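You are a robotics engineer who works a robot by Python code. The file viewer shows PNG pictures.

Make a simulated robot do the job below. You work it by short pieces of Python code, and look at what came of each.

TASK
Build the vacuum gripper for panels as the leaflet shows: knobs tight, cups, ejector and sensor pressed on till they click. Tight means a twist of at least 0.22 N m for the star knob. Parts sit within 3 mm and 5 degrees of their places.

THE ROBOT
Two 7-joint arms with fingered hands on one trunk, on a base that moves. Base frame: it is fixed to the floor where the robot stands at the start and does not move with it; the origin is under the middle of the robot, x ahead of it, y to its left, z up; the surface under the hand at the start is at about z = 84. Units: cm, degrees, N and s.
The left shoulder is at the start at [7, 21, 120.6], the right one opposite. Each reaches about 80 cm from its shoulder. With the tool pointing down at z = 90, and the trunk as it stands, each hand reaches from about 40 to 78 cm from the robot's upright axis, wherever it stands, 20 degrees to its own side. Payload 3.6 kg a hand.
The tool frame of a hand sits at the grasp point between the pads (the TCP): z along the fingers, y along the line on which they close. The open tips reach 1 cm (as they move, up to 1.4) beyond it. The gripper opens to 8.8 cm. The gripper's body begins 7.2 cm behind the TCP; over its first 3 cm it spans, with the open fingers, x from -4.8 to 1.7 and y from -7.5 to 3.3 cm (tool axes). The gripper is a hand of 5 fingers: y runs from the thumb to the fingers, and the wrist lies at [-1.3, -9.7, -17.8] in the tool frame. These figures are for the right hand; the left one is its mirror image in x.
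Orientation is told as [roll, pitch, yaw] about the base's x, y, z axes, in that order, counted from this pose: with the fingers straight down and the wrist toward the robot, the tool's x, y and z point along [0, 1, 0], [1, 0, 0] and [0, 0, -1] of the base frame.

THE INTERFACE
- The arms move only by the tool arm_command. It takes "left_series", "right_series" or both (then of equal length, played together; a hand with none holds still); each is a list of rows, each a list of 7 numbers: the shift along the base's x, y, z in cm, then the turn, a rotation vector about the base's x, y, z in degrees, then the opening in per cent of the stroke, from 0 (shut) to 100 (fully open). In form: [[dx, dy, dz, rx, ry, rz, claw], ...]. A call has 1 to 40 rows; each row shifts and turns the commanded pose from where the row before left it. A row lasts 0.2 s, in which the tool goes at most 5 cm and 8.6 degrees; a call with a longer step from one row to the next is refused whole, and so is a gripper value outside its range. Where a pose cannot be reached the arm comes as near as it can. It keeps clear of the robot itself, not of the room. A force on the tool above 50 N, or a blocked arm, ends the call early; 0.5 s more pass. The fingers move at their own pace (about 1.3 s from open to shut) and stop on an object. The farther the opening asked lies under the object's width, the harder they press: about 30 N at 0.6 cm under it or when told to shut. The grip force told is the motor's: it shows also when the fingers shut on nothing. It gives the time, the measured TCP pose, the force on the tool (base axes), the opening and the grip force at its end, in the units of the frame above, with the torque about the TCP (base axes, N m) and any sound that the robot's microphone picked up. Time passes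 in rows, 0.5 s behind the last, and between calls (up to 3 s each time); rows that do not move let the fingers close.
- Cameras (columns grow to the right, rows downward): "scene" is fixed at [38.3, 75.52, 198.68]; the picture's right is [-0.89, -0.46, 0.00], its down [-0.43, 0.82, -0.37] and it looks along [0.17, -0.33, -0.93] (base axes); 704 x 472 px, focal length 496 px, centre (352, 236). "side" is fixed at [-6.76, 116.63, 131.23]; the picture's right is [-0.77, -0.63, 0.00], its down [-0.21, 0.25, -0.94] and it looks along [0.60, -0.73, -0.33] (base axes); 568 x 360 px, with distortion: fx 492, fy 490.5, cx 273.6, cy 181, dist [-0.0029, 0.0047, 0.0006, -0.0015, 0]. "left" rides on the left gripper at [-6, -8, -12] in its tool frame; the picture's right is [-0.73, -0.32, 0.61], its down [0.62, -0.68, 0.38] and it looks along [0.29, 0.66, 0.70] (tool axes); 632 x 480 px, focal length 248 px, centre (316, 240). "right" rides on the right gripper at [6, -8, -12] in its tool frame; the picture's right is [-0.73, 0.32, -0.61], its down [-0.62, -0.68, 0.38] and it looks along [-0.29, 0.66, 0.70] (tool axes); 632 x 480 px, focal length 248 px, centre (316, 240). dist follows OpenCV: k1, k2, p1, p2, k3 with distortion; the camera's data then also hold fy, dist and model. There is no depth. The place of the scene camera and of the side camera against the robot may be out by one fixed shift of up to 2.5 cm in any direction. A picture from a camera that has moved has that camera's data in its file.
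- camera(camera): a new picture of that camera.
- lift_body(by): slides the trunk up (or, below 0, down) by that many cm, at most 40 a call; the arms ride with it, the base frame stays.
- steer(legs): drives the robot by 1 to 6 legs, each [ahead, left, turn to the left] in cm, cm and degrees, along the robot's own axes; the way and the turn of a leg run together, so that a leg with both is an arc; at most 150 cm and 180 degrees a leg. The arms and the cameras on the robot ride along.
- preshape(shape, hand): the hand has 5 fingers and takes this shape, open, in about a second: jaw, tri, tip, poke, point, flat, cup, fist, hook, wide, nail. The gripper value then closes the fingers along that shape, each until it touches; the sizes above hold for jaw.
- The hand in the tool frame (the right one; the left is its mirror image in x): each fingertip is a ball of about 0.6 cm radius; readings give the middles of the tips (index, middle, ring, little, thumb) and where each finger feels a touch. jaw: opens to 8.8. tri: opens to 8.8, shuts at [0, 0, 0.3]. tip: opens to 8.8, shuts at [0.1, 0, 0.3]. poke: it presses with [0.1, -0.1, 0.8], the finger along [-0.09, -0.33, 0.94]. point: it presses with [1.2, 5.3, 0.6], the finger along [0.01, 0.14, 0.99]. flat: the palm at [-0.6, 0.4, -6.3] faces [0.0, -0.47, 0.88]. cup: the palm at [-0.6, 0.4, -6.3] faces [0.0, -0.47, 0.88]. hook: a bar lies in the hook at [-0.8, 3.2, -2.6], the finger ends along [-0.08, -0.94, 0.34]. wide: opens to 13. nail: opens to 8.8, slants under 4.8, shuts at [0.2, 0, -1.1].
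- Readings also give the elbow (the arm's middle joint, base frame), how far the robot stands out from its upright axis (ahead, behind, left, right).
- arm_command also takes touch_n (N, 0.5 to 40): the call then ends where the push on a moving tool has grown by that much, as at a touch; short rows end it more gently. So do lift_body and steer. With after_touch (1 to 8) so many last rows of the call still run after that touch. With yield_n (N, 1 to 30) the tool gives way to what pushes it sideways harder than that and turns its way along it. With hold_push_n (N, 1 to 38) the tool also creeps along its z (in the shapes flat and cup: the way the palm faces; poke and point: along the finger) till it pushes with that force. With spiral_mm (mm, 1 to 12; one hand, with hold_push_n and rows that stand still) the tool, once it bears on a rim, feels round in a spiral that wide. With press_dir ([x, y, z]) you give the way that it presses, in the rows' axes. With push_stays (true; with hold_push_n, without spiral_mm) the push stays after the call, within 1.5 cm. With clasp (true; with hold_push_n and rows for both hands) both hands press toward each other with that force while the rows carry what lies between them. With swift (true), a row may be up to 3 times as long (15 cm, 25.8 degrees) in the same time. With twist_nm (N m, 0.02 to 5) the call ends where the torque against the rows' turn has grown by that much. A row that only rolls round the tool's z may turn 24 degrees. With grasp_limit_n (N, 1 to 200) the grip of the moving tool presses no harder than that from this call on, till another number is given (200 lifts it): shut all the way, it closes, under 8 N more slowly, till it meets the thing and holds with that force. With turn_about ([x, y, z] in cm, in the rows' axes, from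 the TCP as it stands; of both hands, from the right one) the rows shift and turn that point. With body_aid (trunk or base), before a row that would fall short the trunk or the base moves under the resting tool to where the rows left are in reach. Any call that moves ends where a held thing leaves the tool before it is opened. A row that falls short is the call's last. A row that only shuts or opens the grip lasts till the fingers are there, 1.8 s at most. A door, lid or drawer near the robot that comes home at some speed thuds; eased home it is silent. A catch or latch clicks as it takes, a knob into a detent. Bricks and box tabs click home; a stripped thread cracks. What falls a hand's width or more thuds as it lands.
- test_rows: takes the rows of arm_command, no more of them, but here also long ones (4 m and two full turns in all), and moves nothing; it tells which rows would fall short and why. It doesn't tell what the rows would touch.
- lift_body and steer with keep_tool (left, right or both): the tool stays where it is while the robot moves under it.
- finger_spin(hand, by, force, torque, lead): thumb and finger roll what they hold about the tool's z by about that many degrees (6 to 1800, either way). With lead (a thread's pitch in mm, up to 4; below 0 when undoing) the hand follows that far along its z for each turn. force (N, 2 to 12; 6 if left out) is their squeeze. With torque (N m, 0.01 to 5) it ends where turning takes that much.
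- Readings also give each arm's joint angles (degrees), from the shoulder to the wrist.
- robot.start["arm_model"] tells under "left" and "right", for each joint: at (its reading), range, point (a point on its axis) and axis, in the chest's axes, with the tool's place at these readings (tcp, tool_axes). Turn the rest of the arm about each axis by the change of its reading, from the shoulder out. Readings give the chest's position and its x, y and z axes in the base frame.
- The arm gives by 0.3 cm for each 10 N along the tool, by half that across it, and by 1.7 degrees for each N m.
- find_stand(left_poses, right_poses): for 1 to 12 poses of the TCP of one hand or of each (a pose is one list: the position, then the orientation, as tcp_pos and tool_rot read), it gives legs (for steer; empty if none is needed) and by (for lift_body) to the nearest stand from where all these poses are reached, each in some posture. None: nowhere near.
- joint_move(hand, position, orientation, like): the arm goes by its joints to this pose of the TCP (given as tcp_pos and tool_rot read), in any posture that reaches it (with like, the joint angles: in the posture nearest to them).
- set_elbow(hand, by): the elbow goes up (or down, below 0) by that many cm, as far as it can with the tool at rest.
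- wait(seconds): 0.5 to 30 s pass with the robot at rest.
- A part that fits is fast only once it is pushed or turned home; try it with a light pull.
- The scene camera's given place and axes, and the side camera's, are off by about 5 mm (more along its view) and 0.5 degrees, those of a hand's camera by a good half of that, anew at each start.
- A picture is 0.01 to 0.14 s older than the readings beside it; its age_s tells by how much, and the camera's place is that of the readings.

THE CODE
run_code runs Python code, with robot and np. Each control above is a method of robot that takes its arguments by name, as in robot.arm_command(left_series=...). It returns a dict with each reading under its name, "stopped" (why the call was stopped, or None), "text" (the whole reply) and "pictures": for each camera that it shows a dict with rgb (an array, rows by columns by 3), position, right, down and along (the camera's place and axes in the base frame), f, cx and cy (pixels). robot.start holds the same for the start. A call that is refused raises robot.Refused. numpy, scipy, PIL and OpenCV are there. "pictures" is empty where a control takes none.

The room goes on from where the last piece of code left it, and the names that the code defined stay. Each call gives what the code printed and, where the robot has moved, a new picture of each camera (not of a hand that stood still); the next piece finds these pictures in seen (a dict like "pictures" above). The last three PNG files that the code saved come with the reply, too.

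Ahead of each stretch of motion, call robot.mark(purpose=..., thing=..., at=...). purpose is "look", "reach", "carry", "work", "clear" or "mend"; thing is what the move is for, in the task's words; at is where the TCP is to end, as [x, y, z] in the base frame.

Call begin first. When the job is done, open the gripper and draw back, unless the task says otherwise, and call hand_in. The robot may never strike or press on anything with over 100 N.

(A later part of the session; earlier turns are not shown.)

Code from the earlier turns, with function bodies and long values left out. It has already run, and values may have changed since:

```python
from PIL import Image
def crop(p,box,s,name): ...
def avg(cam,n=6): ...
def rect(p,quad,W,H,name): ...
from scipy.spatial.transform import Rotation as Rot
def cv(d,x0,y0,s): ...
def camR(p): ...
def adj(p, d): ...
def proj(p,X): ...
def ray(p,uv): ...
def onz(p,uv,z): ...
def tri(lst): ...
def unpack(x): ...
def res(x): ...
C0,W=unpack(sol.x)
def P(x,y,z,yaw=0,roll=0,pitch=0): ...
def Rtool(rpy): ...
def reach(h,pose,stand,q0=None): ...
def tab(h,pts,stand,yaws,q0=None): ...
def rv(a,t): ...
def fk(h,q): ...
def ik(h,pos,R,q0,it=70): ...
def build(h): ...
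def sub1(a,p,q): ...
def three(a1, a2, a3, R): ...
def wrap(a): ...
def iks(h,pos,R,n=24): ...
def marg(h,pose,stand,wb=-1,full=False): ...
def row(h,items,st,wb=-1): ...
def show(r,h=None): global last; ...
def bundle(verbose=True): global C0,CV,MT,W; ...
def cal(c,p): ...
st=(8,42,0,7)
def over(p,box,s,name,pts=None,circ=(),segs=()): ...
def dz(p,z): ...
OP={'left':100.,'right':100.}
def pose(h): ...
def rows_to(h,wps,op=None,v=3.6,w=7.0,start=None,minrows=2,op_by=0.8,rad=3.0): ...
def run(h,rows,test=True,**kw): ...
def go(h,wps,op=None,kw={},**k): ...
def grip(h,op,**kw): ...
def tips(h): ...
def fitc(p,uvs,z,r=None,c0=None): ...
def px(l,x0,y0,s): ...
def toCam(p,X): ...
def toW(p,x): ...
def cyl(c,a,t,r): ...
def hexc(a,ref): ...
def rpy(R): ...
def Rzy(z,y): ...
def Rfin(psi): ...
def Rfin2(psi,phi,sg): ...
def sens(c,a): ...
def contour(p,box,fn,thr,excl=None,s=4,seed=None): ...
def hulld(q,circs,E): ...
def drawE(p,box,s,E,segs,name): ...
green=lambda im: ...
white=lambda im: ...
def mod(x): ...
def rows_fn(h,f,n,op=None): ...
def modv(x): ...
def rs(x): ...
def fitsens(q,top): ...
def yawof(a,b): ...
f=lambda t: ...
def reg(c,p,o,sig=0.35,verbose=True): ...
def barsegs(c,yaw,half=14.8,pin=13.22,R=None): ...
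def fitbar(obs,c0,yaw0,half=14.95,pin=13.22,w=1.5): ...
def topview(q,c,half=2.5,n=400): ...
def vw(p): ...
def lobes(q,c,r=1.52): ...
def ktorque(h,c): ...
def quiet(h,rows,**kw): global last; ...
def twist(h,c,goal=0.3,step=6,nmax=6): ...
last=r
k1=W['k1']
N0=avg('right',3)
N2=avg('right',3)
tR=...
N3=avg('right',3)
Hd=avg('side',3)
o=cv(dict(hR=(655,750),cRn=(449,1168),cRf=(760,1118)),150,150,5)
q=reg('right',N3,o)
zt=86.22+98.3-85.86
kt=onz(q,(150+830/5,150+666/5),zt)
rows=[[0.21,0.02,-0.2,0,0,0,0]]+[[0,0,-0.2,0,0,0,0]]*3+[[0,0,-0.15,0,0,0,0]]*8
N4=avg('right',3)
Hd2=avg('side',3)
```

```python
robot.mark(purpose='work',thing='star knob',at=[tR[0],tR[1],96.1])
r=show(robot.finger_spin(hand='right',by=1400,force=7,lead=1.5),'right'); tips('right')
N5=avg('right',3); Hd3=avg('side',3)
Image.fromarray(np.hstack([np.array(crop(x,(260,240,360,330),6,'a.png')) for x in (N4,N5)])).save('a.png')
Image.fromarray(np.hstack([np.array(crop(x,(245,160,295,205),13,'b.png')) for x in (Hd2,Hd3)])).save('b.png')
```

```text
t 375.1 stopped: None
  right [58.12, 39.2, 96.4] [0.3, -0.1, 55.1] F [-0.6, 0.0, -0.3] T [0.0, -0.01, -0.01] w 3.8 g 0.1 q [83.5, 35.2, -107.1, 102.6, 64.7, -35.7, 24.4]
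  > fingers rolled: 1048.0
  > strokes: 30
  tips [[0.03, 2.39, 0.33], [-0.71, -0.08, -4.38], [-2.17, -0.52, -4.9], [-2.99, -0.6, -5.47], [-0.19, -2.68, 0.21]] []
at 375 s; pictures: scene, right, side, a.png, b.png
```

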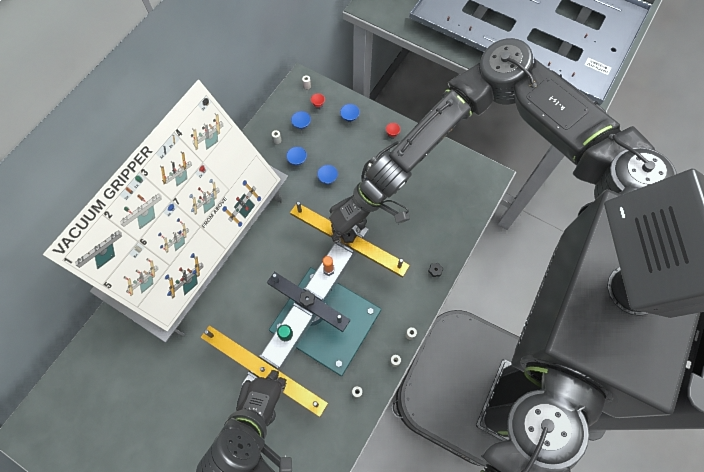

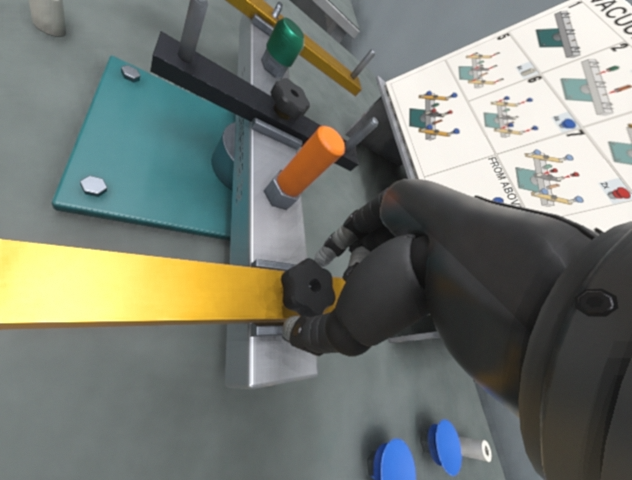

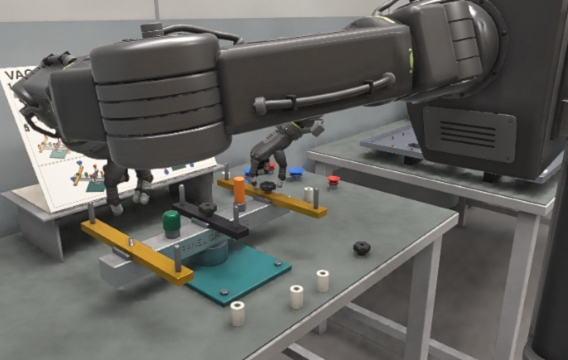

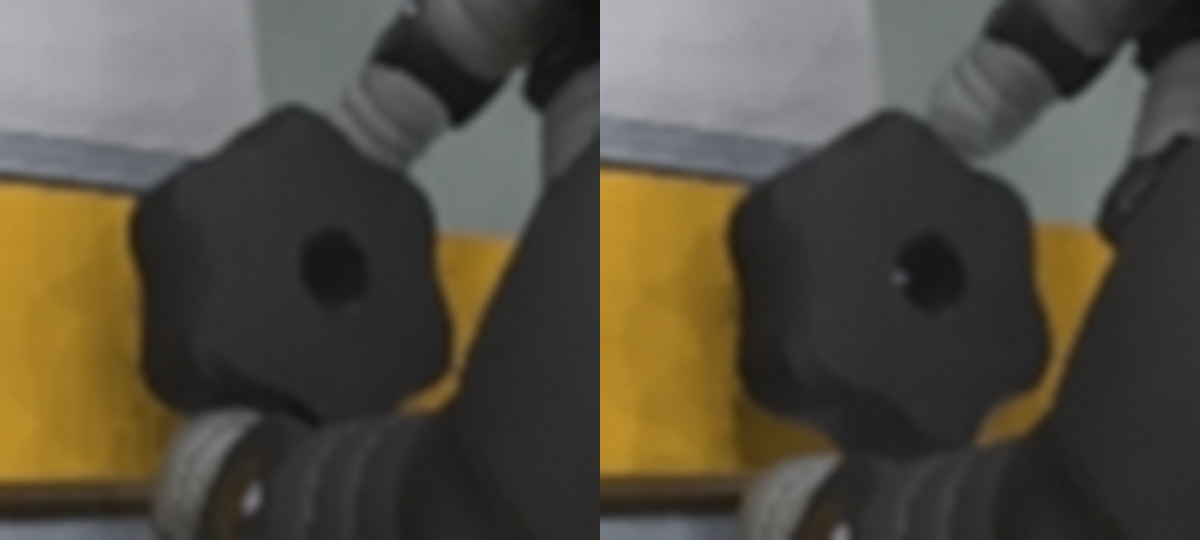

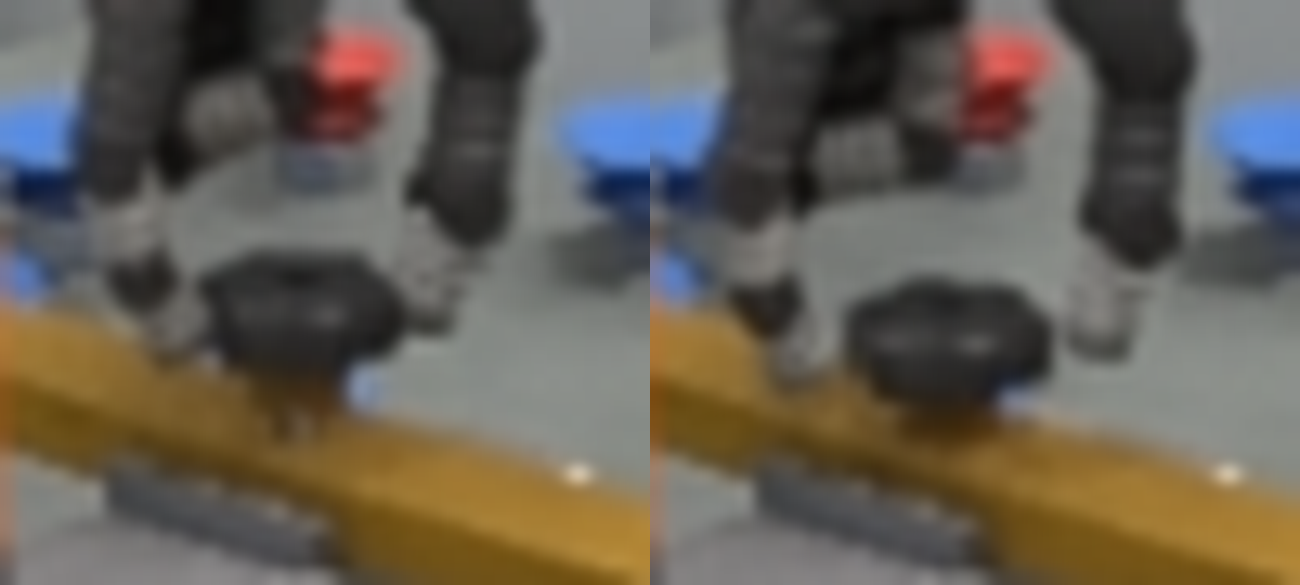

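```python
r=show(robot.finger_spin(hand='right',by=450,force=7,lead=1.5),'right'); tips('right')
N6=avg('right',3); Hd4=avg('side',3)
Image.fromarray(np.hstack([np.array(crop(x,(260,240,360,330),6,'a.png')) for x in (N5,N6)])).save('a.png')
Image.fromarray(np.hstack([np.array(crop(x,(245,160,295,205),13,'b.png')) for x in (Hd3,Hd4)])).save('b.png')
```

```text
t 419.3 stopped: it turns too hard, or the strokes slip, at about 0.40 N m
  right [57.8, 39.37, 96.08] [0.4, 0.2, 10.8] F [-0.4, 0.1, 0.3] T [-0.02, 0.0, -0.02] w 3.85 g 0.1 q [66.6, 30.4, -89.2, 109.4, 31.7, -74.1, 75.2]
  > fingers rolled: 193.0
  > strokes: 7
  > stopped: it turns too hard, or the strokes slip, at about 0.40 N m
  tips [[0.01, 2.5, 0.4], [-0.65, -0.32, -4.03], [-2.03, -0.55, -4.72], [-3.12, -0.63, -5.3], [-0.09, -2.51, 0.17]] []
at 419 s; pictures: scene, right, side, a.png, b.png
```

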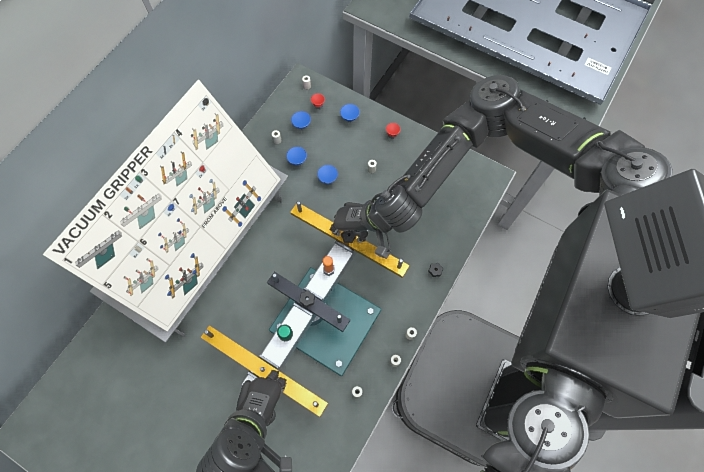

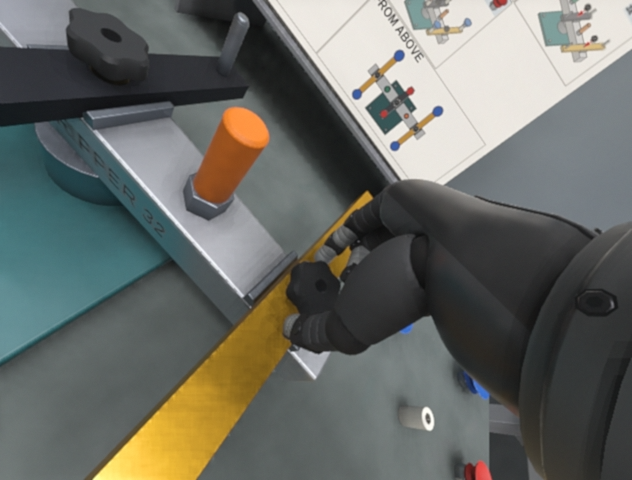

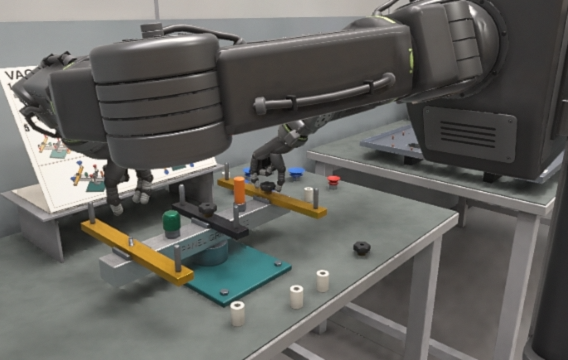

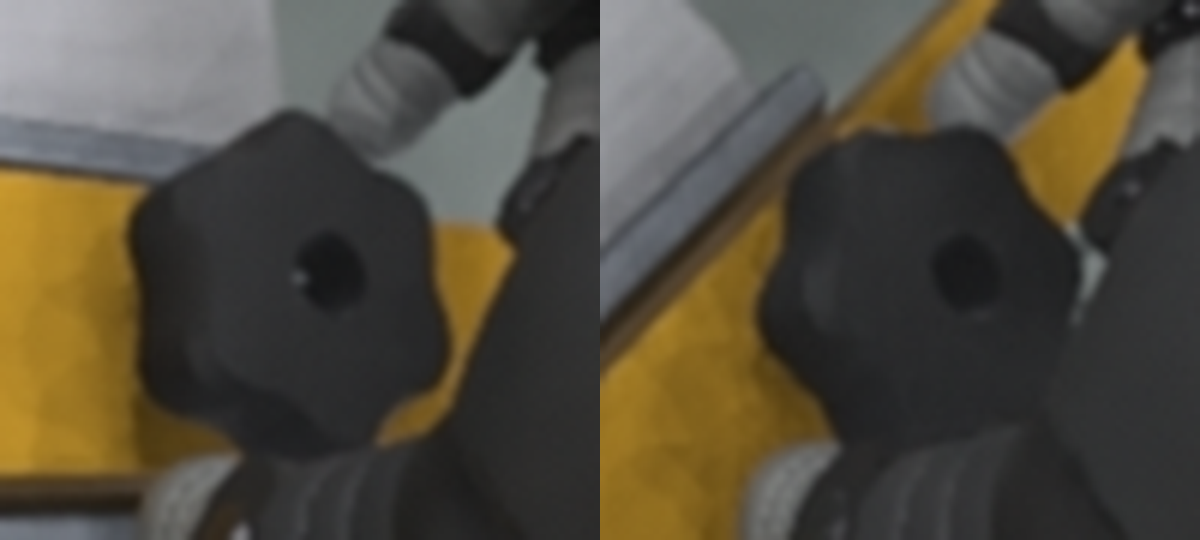

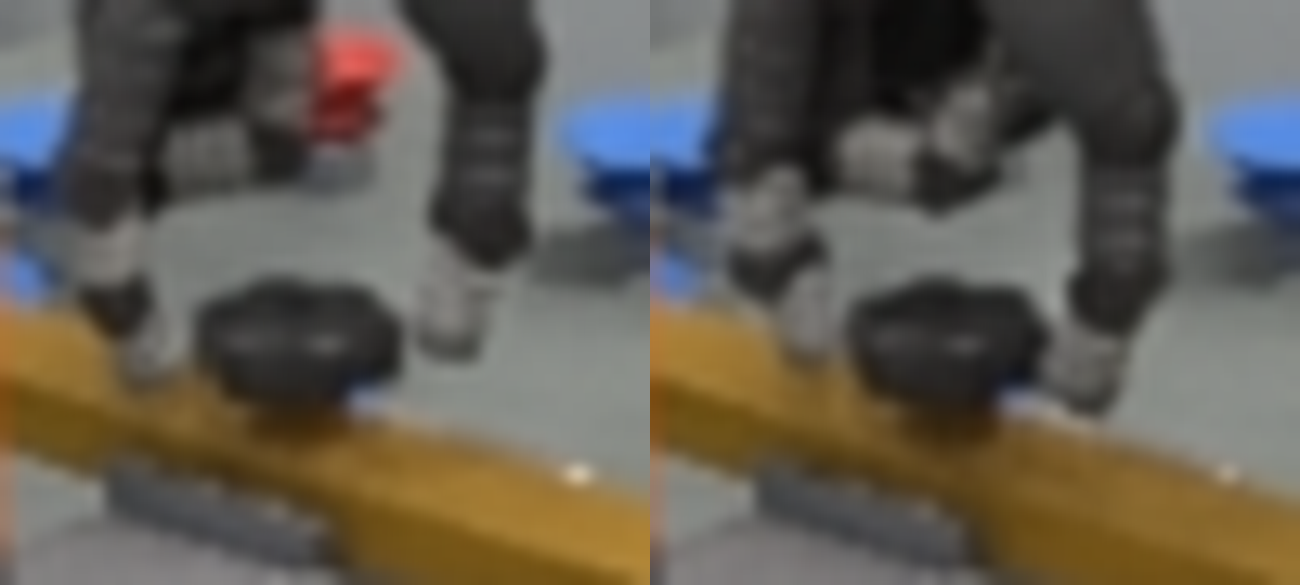

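```python
sD=dict(C0['side']); sD['rgb']=Hd4['rgb']
cs=lambda k:[cyl(dz(W['t'+k],96.62),[0,0,1],0,.4),cyl(dz(W['t'+k],96.62),[0,0,1],0,1.6),cyl(dz(W['t'+k],94.4),[0,0,1],0,.9)]
over(sD,(190,170,290,225),14,'a.png',segs=cs('M')+cs('R'))
```

```text
at 419 s; pictures: a.png
```

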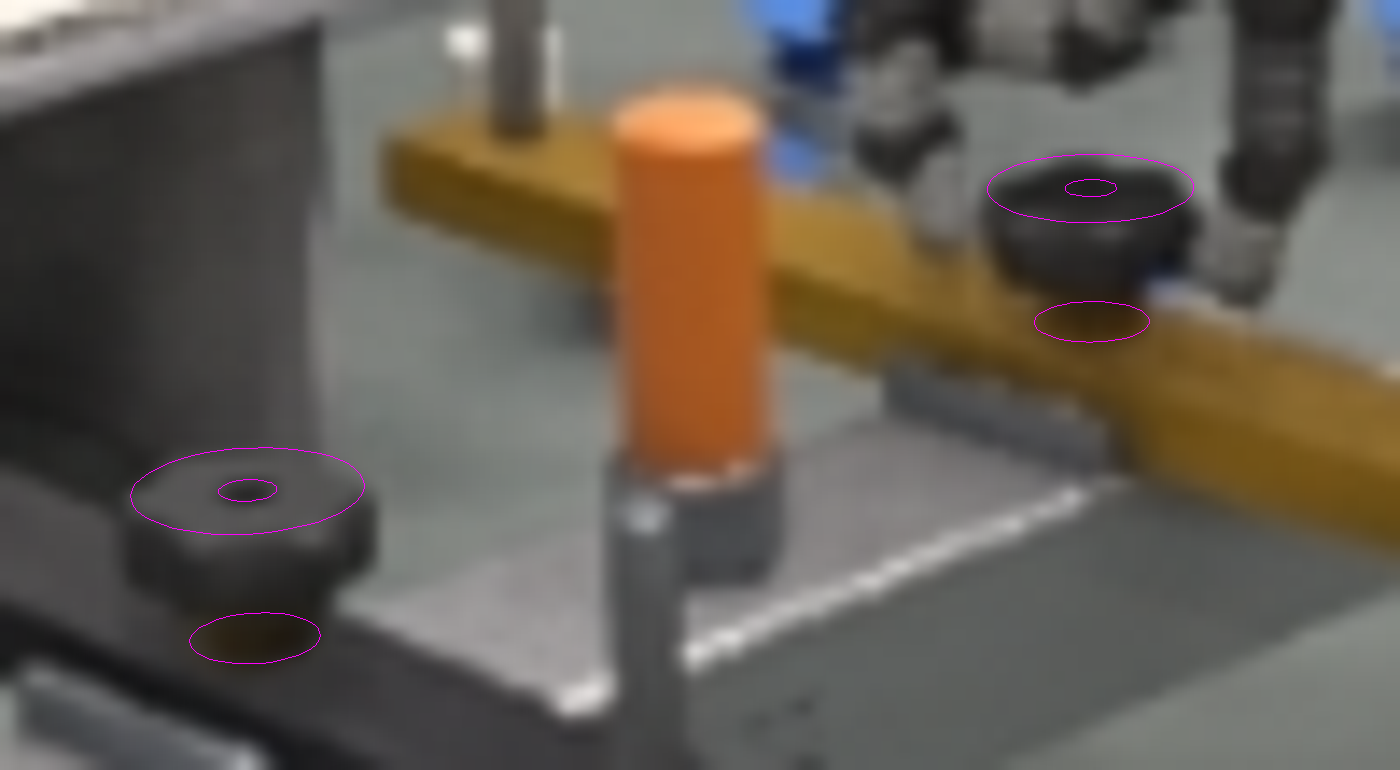

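```python
OP['right']=44; s3=W['s3']; k3=W['k3']
robot.mark(purpose='clear',thing='star knob',at=[s3[0],s3[1],94])
go('right',[(57.8,39.3,101,11),(62,22,99,40),(s3[0],s3[1],94,50)],op=70,rad=2.5)
r=show(robot.preshape(shape='tri',hand='right'),'right'); OP['right']=100
robot.mark(purpose='reach',thing='star knob',at=[k3[0],k3[1],85.95])
go('left',[(44,55,104,-95),(38,37,98,-112),(k3[0],k3[1],91,-114)],op=80)
r=show(robot.preshape(shape='tip',hand='left'),'left'); OP['left']=100
N0=avg('left',3); q=cal('left',N0)
over(q,(250,200,470,420),5,'a.png',pts={k:W[k] for k in ['k3']},circ=[(k3,1.72)])
```

```text
t 422.8 stopped: None
  right [63.54, 15.45, 94.05] [0.1, -0.3, 50.2] F [-0.1, -0.8, 0.2] T [0.01, -0.02, 0.02] w 6.18 g 0.1 q [71.9, 57.9, -93.4, 84.4, 103.9, -37.2, -35.6]
  > right joints allow a turn about the tool's z of: [10.0, -60.0]
t 423.7 stopped: None
  right [63.59, 15.39, 93.94] [0.1, -0.3, 50.2] F [0.4, 0.1, 0.4] T [0.0, -0.02, 0.0] w 8.12 g 0.1 q [71.8, 57.9, -93.4, 84.4, 103.8, -37.2, -35.5]
t 428.3 stopped: None
  left [37.13, 33.56, 90.93] [0.1, -0.1, -113.7] F [-0.4, -0.6, -0.2] T [-0.02, -0.01, 0.0] w 6.99 g 0.1 q [60.4, 20.3, -96.2, 109.6, 74.5, -50.6, -28.0]
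  > left joints allow a turn about the tool's z of: [110.0, -70.0]
t 429.4 stopped: None
  left [37.14, 33.53, 90.98] [0.1, -0.1, -113.7] F [0.5, -0.2, 0.1] T [0.0, 0.01, 0.0] w 8.06 g 0.0 q [60.5, 20.3, -96.2, 109.6, 74.6, -50.6, -28.1]
at 431 s; pictures: scene, right, left, side, a.png
```

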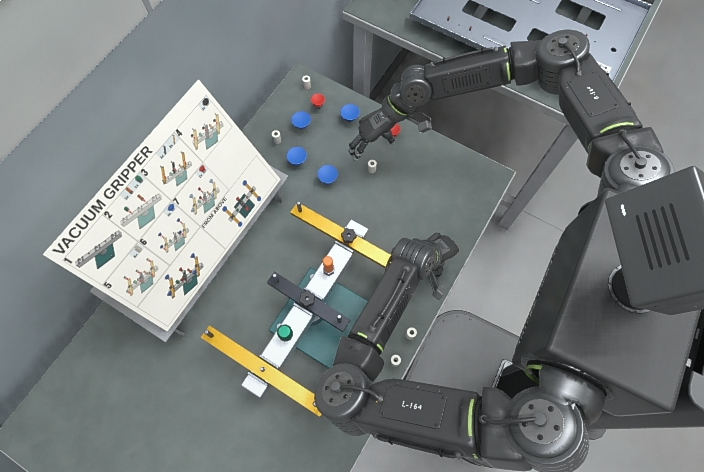

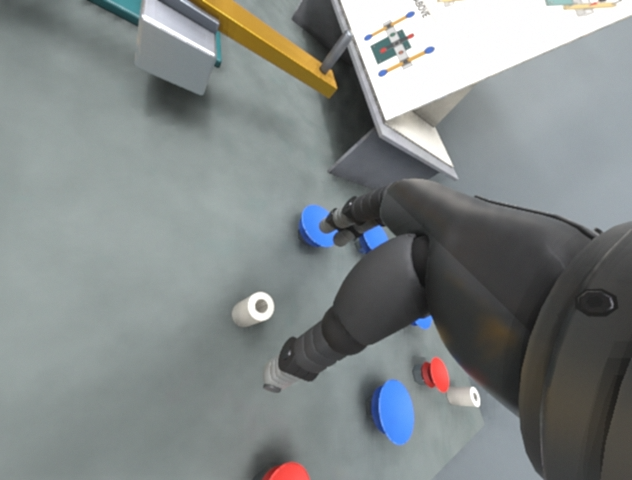

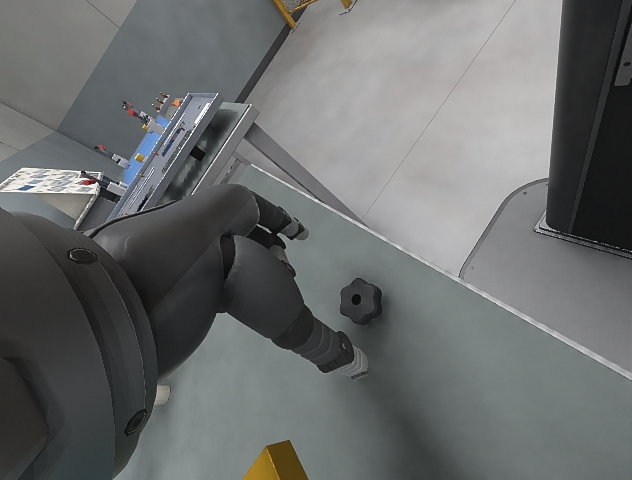

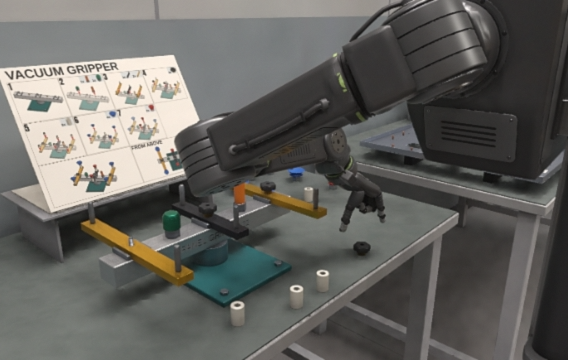

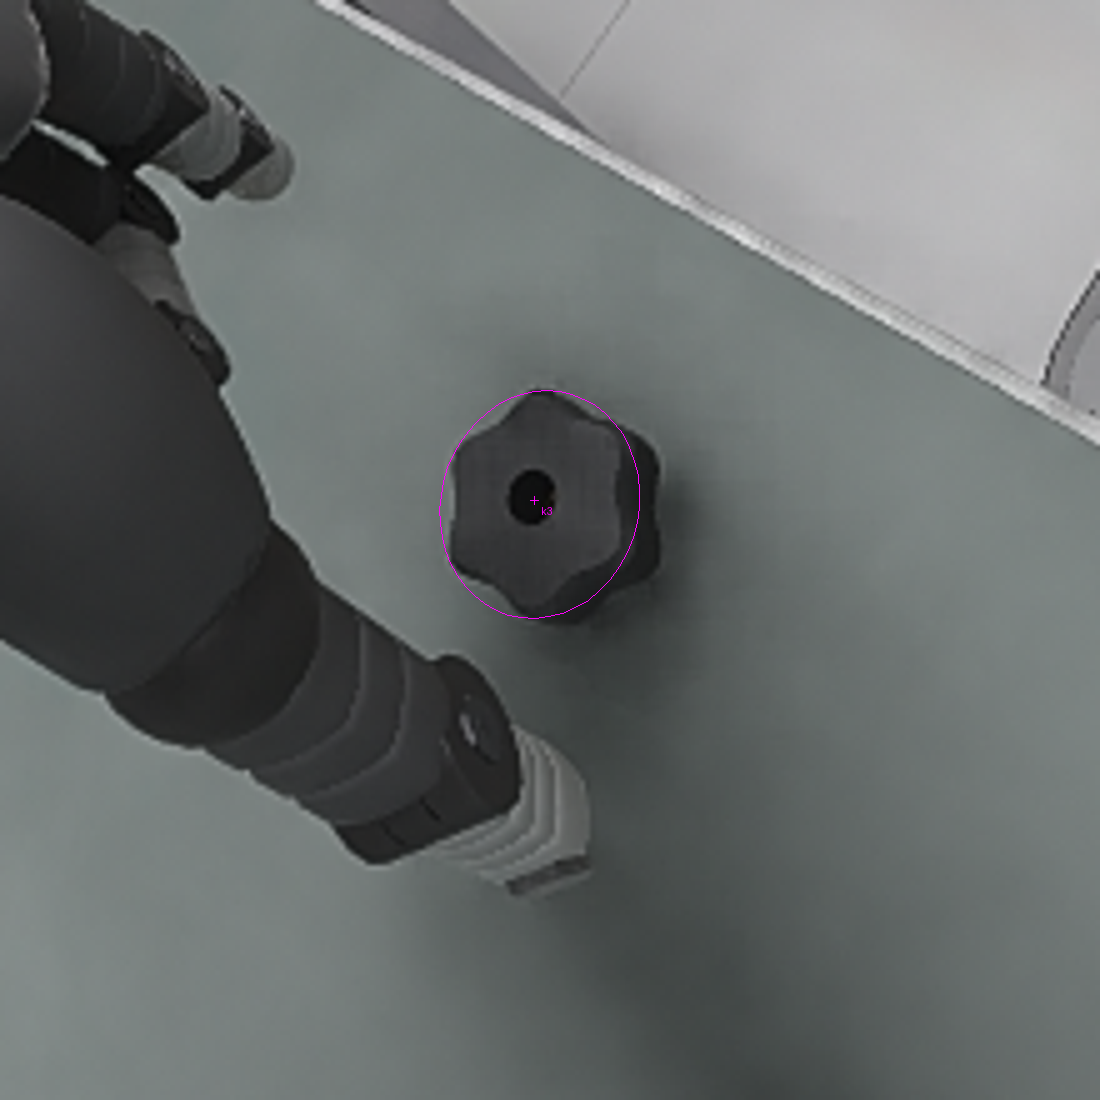

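```python
ax_=np.array([np.cos(np.radians(-3.43)),np.sin(np.radians(-3.43)),0]); ay_=np.array([-ax_[1],ax_[0],0])
for k,d in (('L',13.22),('M',8.2),('R',13.22)):
    W[k+'f']=dz(W['t'+k],98.54)+d*ax_; W[k+'n']=dz(W['t'+k],98.54)-d*ax_
def cloud_cyl(c,r,z0,z1):
    a=np.linspace(0,2*np.pi,12,endpoint=False); return np.array([[c[0]+r*np.cos(t),c[1]+r*np.sin(t),z] for t in a for z in np.linspace(z0,z1,max(2,int((z1-z0)/.8)+1))])
OBS={}
for k,hl in (('L',15),('M',9.9),('R',15)):
    OBS['bar'+k]=np.array([dz(W['t'+k],z)+a*ax_+b*ay_ for a in np.linspace(-hl,hl,31) for b in (-1.5,0,1.5) for z in (93,94.4)])
    for e in 'fn': OBS[k+e]=cloud_cyl(W[k+e],.5,94.4,98.55)
    OBS['knob'+k]=cloud_cyl(W['t'+k],1.75,94.4,96.6)
OBS['beam']=np.array([dz(W['tM'],z)+a*ax_+b*ay_ for a in (-2.3,2.3) for b in np.linspace(-22,22,45) for z in (89,93)])
OBS['ej']=cloud_cyl(W['nR'],1.1,93,100); OBS['se']=cloud_cyl(W['nL'],1.6,93,97.6)
lb=np.array([79.3,33.6,95.3]); lt=np.array([94.3,32.7,121.5])
OBS['leaflet']=np.array([lb+(lt-lb)*s_+ay_*t_ for s_ in np.linspace(0,1,20) for t_ in np.linspace(0,42.3,30)]+[[78.2,31.8,94.7]+ay_*t_ for t_ in np.linspace(0,46,40)]+[[78.2,31.8,z]+ax_*t_ for t_ in np.linspace(0,22,20) for z in (94.7,)]+[[80.3,33,z]+ax_*t_ for t_ in np.linspace(0,18,18) for z in (85,88,91)]+[[109.0,32,95]])
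OBS['wall']=np.array([[99.3+0.06*y,y,z] for y in np.linspace(-20,30,26) for z in np.linspace(84,125,20)])
W['s5']=np.array([36.48,57.40,87.37])
for k in ['s1','s2','s3','s4','s5','s6']: OBS[k]=cloud_cyl(W[k],1.1,84,87.4)
for k in ['b1','b2','b3','b4']: OBS[k]=cloud_cyl(W[k],2.55,86,87.2)
for k in ['r1','r2']: OBS[k]=cloud_cyl(W[k],1.8,86,87.2)
def sdbox(Pt,lo,hi,r=0):
    lo=np.array(lo)+r; hi=np.array(hi)-r; d=np.maximum(lo-Pt,Pt-hi); return np.linalg.norm(np.maximum(d,0),axis=1)+np.minimum(d.max(1),0)-r
def sdcap(Pt,a,b,r):
    a=np.array(a,float);b=np.array(b,float); t=np.clip((Pt-a)@(b-a)/((b-a)@(b-a)+1e-9),0,1); return np.linalg.norm(Pt-a-t[:,None]*(b-a),axis=1)-r
def clear(h,p,R,wd=4.5,skip=(),top=3):
    out=[]
    for k,X in OBS.items():
        if k in skip: continue
        Pt=(X-p)@R
        if h=='left': Pt=Pt*[-1,1,1]
        y=wd/2+.6
        d=np.min([sdbox(Pt,[-4.8,-5.7,-7.2],[2,5.5,-3.2],1.0),sdbox(Pt,[-4.8,-7.5,-11],[2,3.5,-7.2],1.0),sdcap(Pt,[-1.3,-5.5,-12.3],[-1.3,-9.7,-17.8],4.6),sdcap(Pt,[6,-8,-12],[4,-10,-16],2.4),
                  sdcap(Pt,[0,-y,.3],[0,-max(y+1,4),-3],.85),sdcap(Pt,[.7,y,.3],[.7,max(y+1,4.3),-3],.7),sdcap(Pt,[-.7,y,.3],[-.7,max(y+1,4.3),-3],.7)])
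        out.append((round(float(d),1),k))
    return sorted(out)[:top]
def pathclear(h,rows,wd=None,skip=(),hang=None):
    p,R=pose(h); best={}
    for r in rows:
        p=p+r[:3]; R=Rot.from_rotvec(r[3:6],degrees=True).as_matrix()@R
        for d,k in clear(h,p,R,wd or max(r[6]*.088,2.2),skip): best[k]=min(best.get(k,99),d)
        if hang:
            for k,X in OBS.items():
                if k not in skip: best['held-'+k]=min(best.get('held-'+k,99),round(float(sdcap(X,p+[0,0,-hang[0]+.5],p,hang[1]).min()),1))
    return sorted((d,k) for k,d in best.items())[:4]
print('now',clear('left',*pose('left'),8.8))
for nm,z in [('k3',85.95),('s4',86.8),('s5',86.8),('s6',86.8)]:
    for y in (-110,-90,-75,-60,-45,-30):
        print(nm,y,clear('left',dz(W[nm],z),Rtool([0,0,y]),skip=(nm,),top=2),round(marg('left',P(*dz(W[nm],z),y),st)),round(marg('left',P(*dz(W[nm],z+7),y),st)))
```

```text
now [(1.0, 'Rn'), (1.3, 'barR'), (11.1, 's4')]
k3 -110 [(-0.9, 'Rn'), (-0.9, 'barR')] 39 31
k3 -90 [(0.8, 'barR'), (1.1, 'Rn')] 34 24
k3 -75 [(1.9, 'barR'), (2.5, 'Rn')] 30 20
k3 -60 [(2.5, 'barR'), (4.0, 'Rn')] 26 18
k3 -45 [(2.7, 'barR'), (4.5, 'Rn')] 17 16
k3 -30 [(2.3, 'barR'), (4.0, 'Rn')] 9 10
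s4 -110 [(2.2, 's5'), (4.9, 'barR')] 23 14
s4 -90 [(2.0, 's5'), (4.3, 'barR')] 18 8
s4 -75 [(2.3, 's5'), (4.8, 'barR')] 14 4
s4 -60 [(2.6, 's5'), (5.5, 'barR')] 11 -99
s4 -45 [(2.7, 's5'), (5.6, 'barR')] 8 -99
s4 -30 [(2.9, 's5'), (5.7, 'barR')] 7 -99
s5 -110 [(1.9, 's4'), (5.2, 's6')] 24 15
s5 -90 [(1.9, 's4'), (4.5, 's6')] 19 9
s5 -75 [(2.0, 's4'), (4.2, 's6')] 15 5
s5 -60 [(2.4, 's4'), (4.5, 's6')] 12 1
s5 -45 [(3.2, 's4'), (5.4, 's6')] 8 -99
s5 -30 [(4.0, 's4'), (5.9, 'barM')] 6 -99
s6 -110 [(-2.0, 'Ln'), (-0.4, 'barL')] 28 25
s6 -90 [(-0.6, 'barL'), (-0.4, 'Ln')] 33 24
s6 -75 [(0.3, 'barL'), (1.0, 'Ln')] 28 19
s6 -60 [(1.2, 'barL'), (2.4, 'Ln')] 24 14
s6 -45 [(1.6, 'barL'), (3.4, 'Ln')] 19 10
s6 -30 [(1.6, 'barL'), (3.2, 'Ln')] 16 5
at 431 s; pictures: none, as the robot has not moved
```

```python
rows=rows_to('left',[(k3[0],k3[1],90.6,-82),(k3[0],k3[1],88.5,-68),(k3[0],k3[1],85.95,-68)],op=52,v=1.5,op_by=.6); print(pathclear('left',rows))
run('left',rows)
p,_=pose('left'); assert np.hypot(*(p-k3)[:2])<.35
grip('left',0,grasp_limit_n=7); tips('left'); zg=pose('left')[0][2]
N2=avg('left',3)
if last['left_width']>2:
    tL=W['tL']; robot.mark(purpose='carry',thing='star knob',at=[tL[0],tL[1],96.9])
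    p,_=pose('left')
    rows=rows_to('left',[(p[0],p[1],97,-68),(43,38,103.5,-62),(tL[0]-1,tL[1]-2,103.5,-25),(tL[0],tL[1],101,-22),(tL[0],tL[1],98.3,-22)],v=3.4,rad=2.2); print(pathclear('left',rows,hang=(2.1,1.75)))
    run('left',rows); tips('left')
N3=avg('left',3); q=cal('left',N3); Hd=avg('side',3)
over(q,(230,150,480,420),5,'b.png',pts={k:W[k] for k in ['tL','hL','cLn','cLf']})
crop(Hd,(100,205,160,255),14,'c.png')
```

```text
[(0.6, 'barR'), (0.9, 'Rn'), (9.6, 's4')]
t 436.5 stopped: None
  left [37.37, 33.51, 85.93] [-0.1, 0.2, -68.2] F [0.9, -0.4, 0.1] T [-0.01, 0.01, -0.02] w 4.45 g 0.0 q [40.1, 23.0, -90.8, 114.6, 23.3, -57.3, 28.2]
  > left joints allow a turn about the tool's z of: [160.0, -60.0]
t 438.3 stopped: None
  left [37.37, 33.53, 85.91] [-0.1, 0.2, -68.2] F [-0.1, 0.2, -0.3] T [0.01, -0.03, 0.03] w 2.95 g 6.9 q [40.0, 23.0, -90.8, 114.6, 23.3, -57.3, 28.1]
  > left joints allow a turn about the tool's z of: [160.0, -60.0]
  tips [[-0.08, 1.97, 0.28], [0.59, -0.29, -4.56], [2.08, -0.61, -5.09], [3.01, -0.74, -5.59], [-0.06, -2.03, 0.21]] [('left_touch', [[0.01, 1.59, 0.34], None, None, None, [-0.05, -1.75, 0.23]])]
[(0.0, 'held-knobL'), (0.5, 'held-barL'), (0.6, 'knobL'), (1.6, 'held-Rn')]
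t 445.3 stopped: None
  left [59.88, 73.33, 98.25] [0.0, -0.1, -22.2] F [0.6, 0.5, 0.1] T [0.0, 0.02, 0.0] w 2.95 g 7.0 q [59.0, 71.8, -74.4, 105.1, 67.4, -42.7, 16.0]
  > left joints allow a turn about the tool's z of: [80.0, -60.0]
  tips [[-0.08, 1.97, 0.28], [0.66, -0.15, -4.93], [2.09, -0.39, -5.53], [3.11, -0.49, -5.87], [-0.06, -2.03, 0.21]] [('left_touch', [[0.0, 1.64, 0.31], None, None, None, [0.01, -1.7, 0.19]])]
at 447 s; pictures: scene, left, side, b.png, c.png
```

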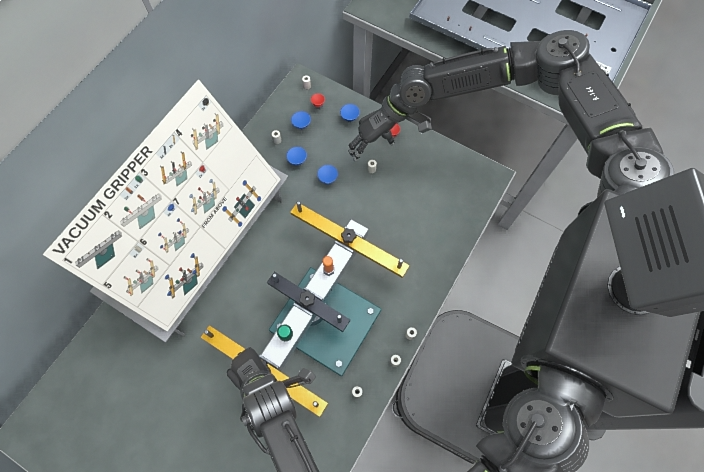

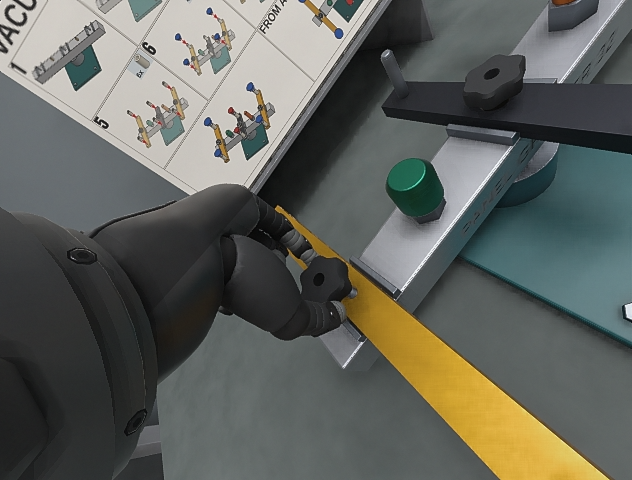

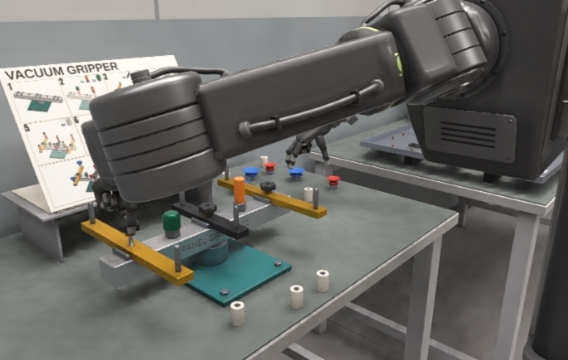

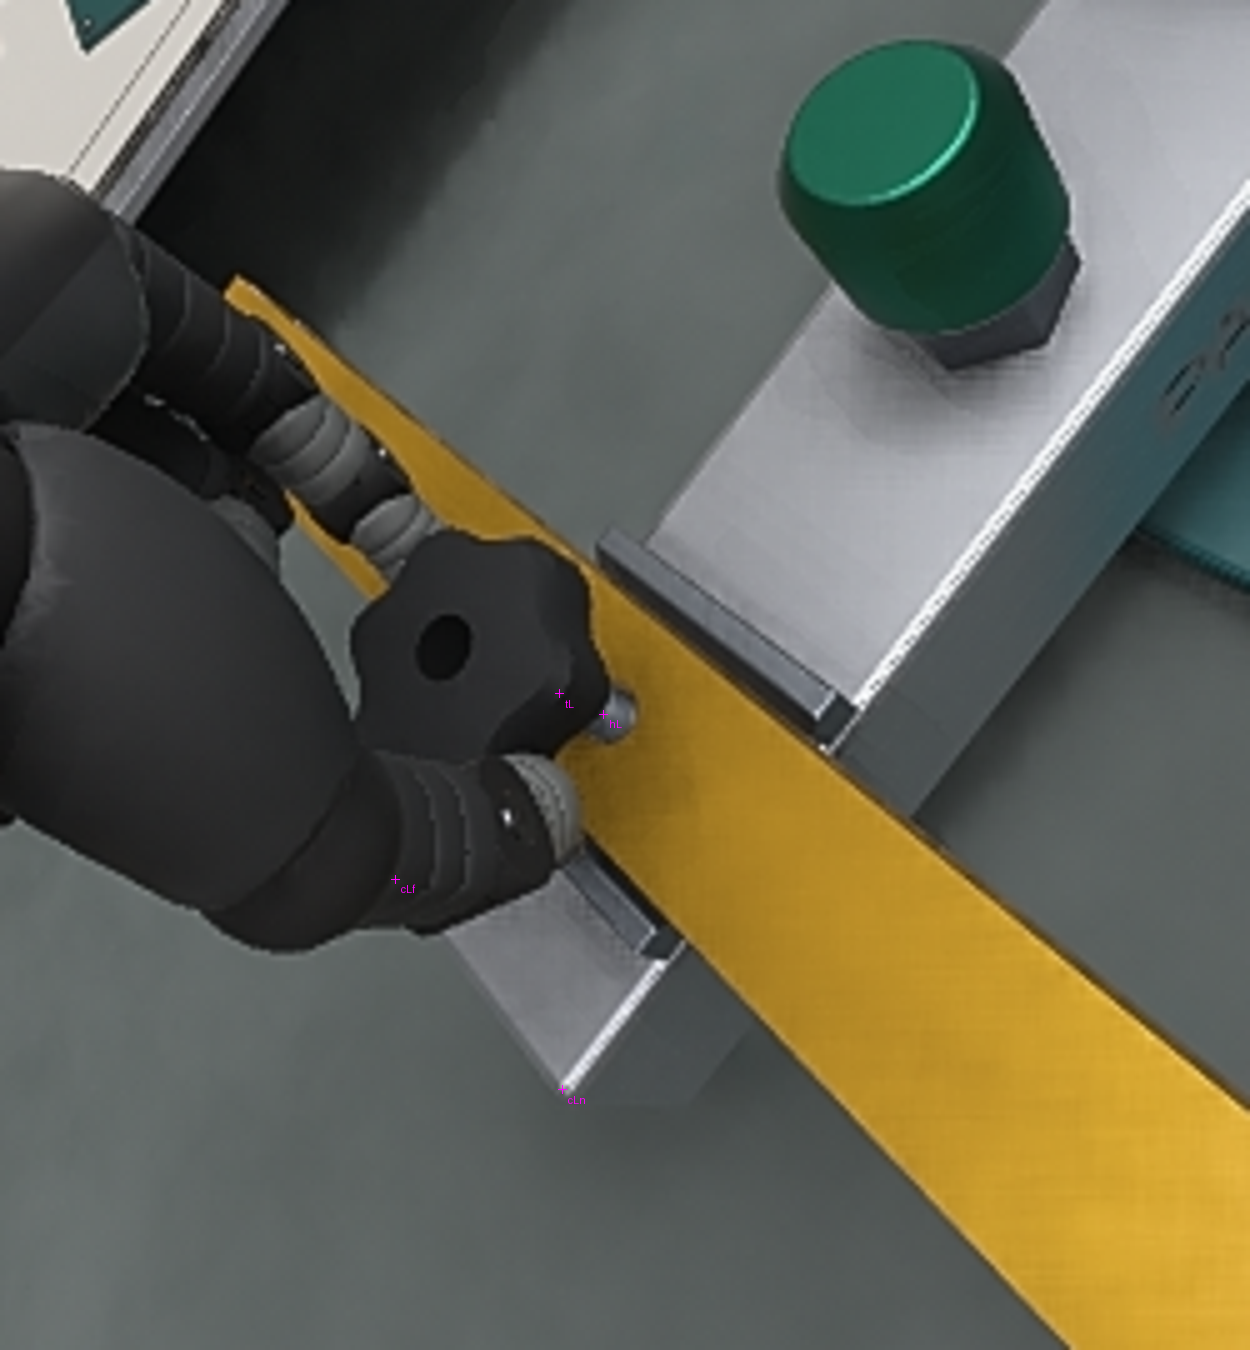

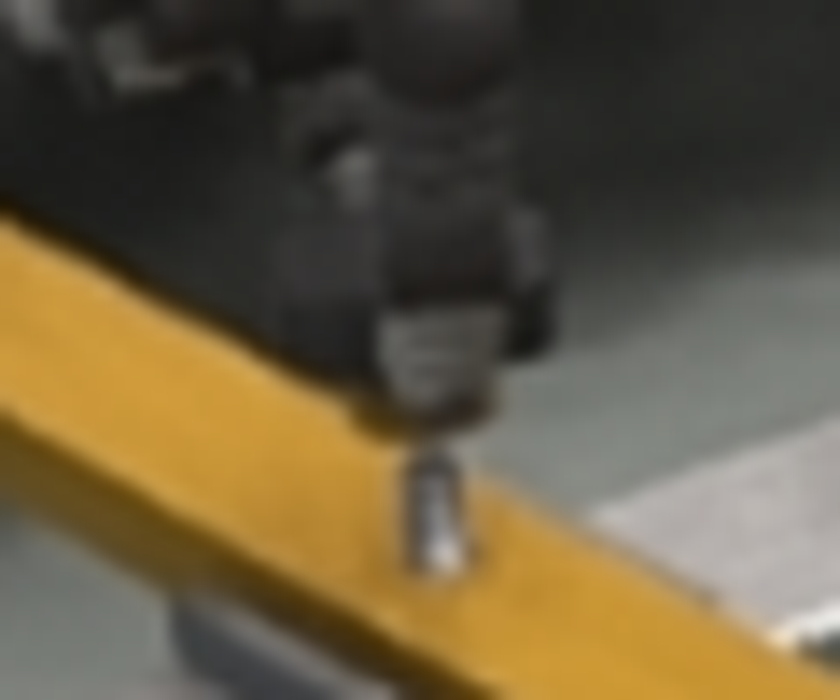

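```python
q=reg('left',N3,cv(dict(hL=(608,716),cLn=(564,1091)),230,150,5))
k=onz(q,(230+444/5,150+647/5),98.56)
print(k, W['tL'], W['hL'], pose('left'), OP)
import inspect
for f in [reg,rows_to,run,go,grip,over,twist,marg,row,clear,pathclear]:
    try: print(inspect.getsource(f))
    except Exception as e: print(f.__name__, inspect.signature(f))
over(q,(230,150,400,400),5,'a.png',pts=[W['tL'],W['hL']],circ=[(np.array([k[0],k[1],98.56]),1.5)])
```

```text
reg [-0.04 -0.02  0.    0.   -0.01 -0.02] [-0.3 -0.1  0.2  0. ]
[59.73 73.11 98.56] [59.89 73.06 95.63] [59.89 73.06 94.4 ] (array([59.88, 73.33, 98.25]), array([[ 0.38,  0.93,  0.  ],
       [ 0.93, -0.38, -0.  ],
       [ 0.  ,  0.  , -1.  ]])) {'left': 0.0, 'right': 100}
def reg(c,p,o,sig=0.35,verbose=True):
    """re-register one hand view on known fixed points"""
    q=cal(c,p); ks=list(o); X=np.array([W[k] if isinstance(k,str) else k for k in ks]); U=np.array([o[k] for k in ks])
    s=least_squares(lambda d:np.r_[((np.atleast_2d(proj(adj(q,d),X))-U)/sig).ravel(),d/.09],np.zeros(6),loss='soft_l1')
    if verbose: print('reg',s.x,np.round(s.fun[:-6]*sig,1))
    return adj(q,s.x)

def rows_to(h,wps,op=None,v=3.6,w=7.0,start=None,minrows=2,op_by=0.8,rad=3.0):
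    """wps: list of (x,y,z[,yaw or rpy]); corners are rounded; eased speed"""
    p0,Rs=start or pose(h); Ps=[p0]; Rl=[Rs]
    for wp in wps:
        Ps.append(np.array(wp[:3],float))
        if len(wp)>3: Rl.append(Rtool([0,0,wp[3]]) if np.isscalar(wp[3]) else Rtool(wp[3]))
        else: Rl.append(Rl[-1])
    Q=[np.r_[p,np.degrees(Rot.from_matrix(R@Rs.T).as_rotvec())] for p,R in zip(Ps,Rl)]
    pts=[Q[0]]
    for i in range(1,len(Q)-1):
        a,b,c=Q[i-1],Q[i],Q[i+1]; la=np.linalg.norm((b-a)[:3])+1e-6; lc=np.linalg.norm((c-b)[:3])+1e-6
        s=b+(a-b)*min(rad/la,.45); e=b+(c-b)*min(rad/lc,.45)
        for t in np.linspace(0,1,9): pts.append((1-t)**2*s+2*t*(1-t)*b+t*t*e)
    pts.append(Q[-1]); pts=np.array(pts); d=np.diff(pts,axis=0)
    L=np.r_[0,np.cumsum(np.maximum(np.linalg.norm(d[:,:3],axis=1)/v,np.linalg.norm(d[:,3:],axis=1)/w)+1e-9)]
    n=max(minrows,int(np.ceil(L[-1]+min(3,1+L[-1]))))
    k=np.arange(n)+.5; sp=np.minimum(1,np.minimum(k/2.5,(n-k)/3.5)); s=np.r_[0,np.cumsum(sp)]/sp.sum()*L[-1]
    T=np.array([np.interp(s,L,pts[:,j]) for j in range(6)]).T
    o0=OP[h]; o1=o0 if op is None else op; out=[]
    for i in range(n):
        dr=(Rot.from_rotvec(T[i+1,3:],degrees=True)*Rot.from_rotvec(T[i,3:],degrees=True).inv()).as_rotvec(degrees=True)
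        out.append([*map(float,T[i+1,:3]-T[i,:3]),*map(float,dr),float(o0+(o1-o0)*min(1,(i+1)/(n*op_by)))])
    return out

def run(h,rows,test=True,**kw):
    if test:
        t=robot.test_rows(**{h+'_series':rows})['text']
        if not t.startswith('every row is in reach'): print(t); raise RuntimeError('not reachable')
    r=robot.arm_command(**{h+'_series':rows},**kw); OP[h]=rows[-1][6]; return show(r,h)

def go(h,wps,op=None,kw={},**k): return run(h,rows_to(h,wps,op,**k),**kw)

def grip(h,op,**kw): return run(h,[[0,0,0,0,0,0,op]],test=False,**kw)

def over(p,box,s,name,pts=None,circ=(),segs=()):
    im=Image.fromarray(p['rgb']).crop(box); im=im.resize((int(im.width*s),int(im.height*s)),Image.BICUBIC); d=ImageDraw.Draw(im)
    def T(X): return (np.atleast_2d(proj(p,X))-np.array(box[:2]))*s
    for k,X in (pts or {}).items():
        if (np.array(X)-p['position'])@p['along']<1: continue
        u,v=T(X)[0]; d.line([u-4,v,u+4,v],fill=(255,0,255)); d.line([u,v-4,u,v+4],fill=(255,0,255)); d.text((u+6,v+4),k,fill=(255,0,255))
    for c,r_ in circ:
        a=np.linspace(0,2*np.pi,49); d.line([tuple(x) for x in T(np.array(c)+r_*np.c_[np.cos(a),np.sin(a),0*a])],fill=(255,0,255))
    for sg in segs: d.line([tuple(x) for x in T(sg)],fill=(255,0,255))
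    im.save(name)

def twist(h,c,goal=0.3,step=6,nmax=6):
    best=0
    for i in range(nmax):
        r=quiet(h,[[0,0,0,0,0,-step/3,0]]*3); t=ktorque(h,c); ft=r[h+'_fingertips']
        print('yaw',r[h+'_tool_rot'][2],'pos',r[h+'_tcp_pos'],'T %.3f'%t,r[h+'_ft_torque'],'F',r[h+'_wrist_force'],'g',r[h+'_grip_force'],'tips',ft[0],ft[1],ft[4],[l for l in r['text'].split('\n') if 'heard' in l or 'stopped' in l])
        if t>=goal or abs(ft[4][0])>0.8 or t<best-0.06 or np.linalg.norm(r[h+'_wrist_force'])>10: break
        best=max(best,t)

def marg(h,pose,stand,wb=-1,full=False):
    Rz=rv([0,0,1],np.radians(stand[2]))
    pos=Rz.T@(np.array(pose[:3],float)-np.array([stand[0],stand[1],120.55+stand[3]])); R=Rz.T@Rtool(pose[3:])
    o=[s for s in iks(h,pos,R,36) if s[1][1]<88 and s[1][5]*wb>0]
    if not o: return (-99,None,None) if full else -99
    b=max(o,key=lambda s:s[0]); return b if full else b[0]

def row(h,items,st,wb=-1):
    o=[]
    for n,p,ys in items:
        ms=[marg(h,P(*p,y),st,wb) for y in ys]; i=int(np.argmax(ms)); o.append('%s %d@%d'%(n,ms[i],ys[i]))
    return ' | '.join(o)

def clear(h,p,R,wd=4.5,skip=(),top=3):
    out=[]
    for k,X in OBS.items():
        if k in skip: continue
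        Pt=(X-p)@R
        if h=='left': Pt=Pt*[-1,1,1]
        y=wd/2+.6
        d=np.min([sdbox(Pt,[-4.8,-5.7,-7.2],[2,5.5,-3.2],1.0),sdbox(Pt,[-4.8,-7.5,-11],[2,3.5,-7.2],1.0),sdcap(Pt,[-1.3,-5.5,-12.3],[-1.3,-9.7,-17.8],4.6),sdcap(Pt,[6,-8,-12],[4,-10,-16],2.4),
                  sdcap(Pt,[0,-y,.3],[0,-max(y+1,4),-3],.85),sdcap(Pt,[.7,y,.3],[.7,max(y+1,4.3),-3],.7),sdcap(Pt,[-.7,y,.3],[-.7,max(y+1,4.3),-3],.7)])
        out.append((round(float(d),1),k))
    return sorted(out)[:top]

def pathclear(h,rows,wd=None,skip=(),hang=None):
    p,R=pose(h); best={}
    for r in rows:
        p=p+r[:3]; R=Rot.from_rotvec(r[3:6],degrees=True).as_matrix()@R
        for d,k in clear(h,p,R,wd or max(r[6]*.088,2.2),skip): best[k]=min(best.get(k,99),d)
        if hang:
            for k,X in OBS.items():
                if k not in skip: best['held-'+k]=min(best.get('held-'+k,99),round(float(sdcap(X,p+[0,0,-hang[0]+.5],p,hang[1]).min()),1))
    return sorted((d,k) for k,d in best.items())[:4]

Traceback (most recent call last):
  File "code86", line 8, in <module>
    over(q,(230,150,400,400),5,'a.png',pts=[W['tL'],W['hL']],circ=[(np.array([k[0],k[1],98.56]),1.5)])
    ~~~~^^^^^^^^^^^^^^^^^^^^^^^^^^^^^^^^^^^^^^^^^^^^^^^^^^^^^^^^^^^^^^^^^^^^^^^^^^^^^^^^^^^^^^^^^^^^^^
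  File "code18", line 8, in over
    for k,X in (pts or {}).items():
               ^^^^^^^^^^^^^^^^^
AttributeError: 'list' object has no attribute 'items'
at 447 s; pictures: none, as the robot has not moved
```

```python
robot.mark(purpose='carry',thing='star knob',at=[59.9,73.23,96.7])
rows=[[0.01,-0.05,-0.3,0,0,0,0],[0.01,-0.05,-0.3,0,0,0,0]]+[[0,0,-0.2,0,0,0,0]]*2+[[0,0,-0.15,0,0,0,0]]*6
r=run('left',rows,touch_n=3)
N4=avg('left',3); Hd2=avg('side',4)
crop(N4,(230,150,400,400),5,'a.png'); crop(Hd2,(100,205,170,260),14,'b.png')
```

```text
t 449.7 stopped: stopped in row 6 (left hand): the force on the tool changed by as much as was asked; the commanded pose now lies on the row's line, as far along as the tool got
  left [59.81, 73.07, 97.65] [0.0, -0.1, -22.2] F [0.0, 0.3, 1.0] T [0.01, -0.02, -0.01] w 2.99 g 6.9 q [58.3, 71.2, -74.6, 104.7, 66.5, -42.1, 16.5]
  > left joints allow a turn about the tool's z of: [80.0, -60.0]
  > stopped in row 6 (left hand): the force on the tool changed by as much as was asked; the commanded pose now lies on the row's line, as far along as the tool got
at 452 s; pictures: scene, left, side, a.png, b.png
```

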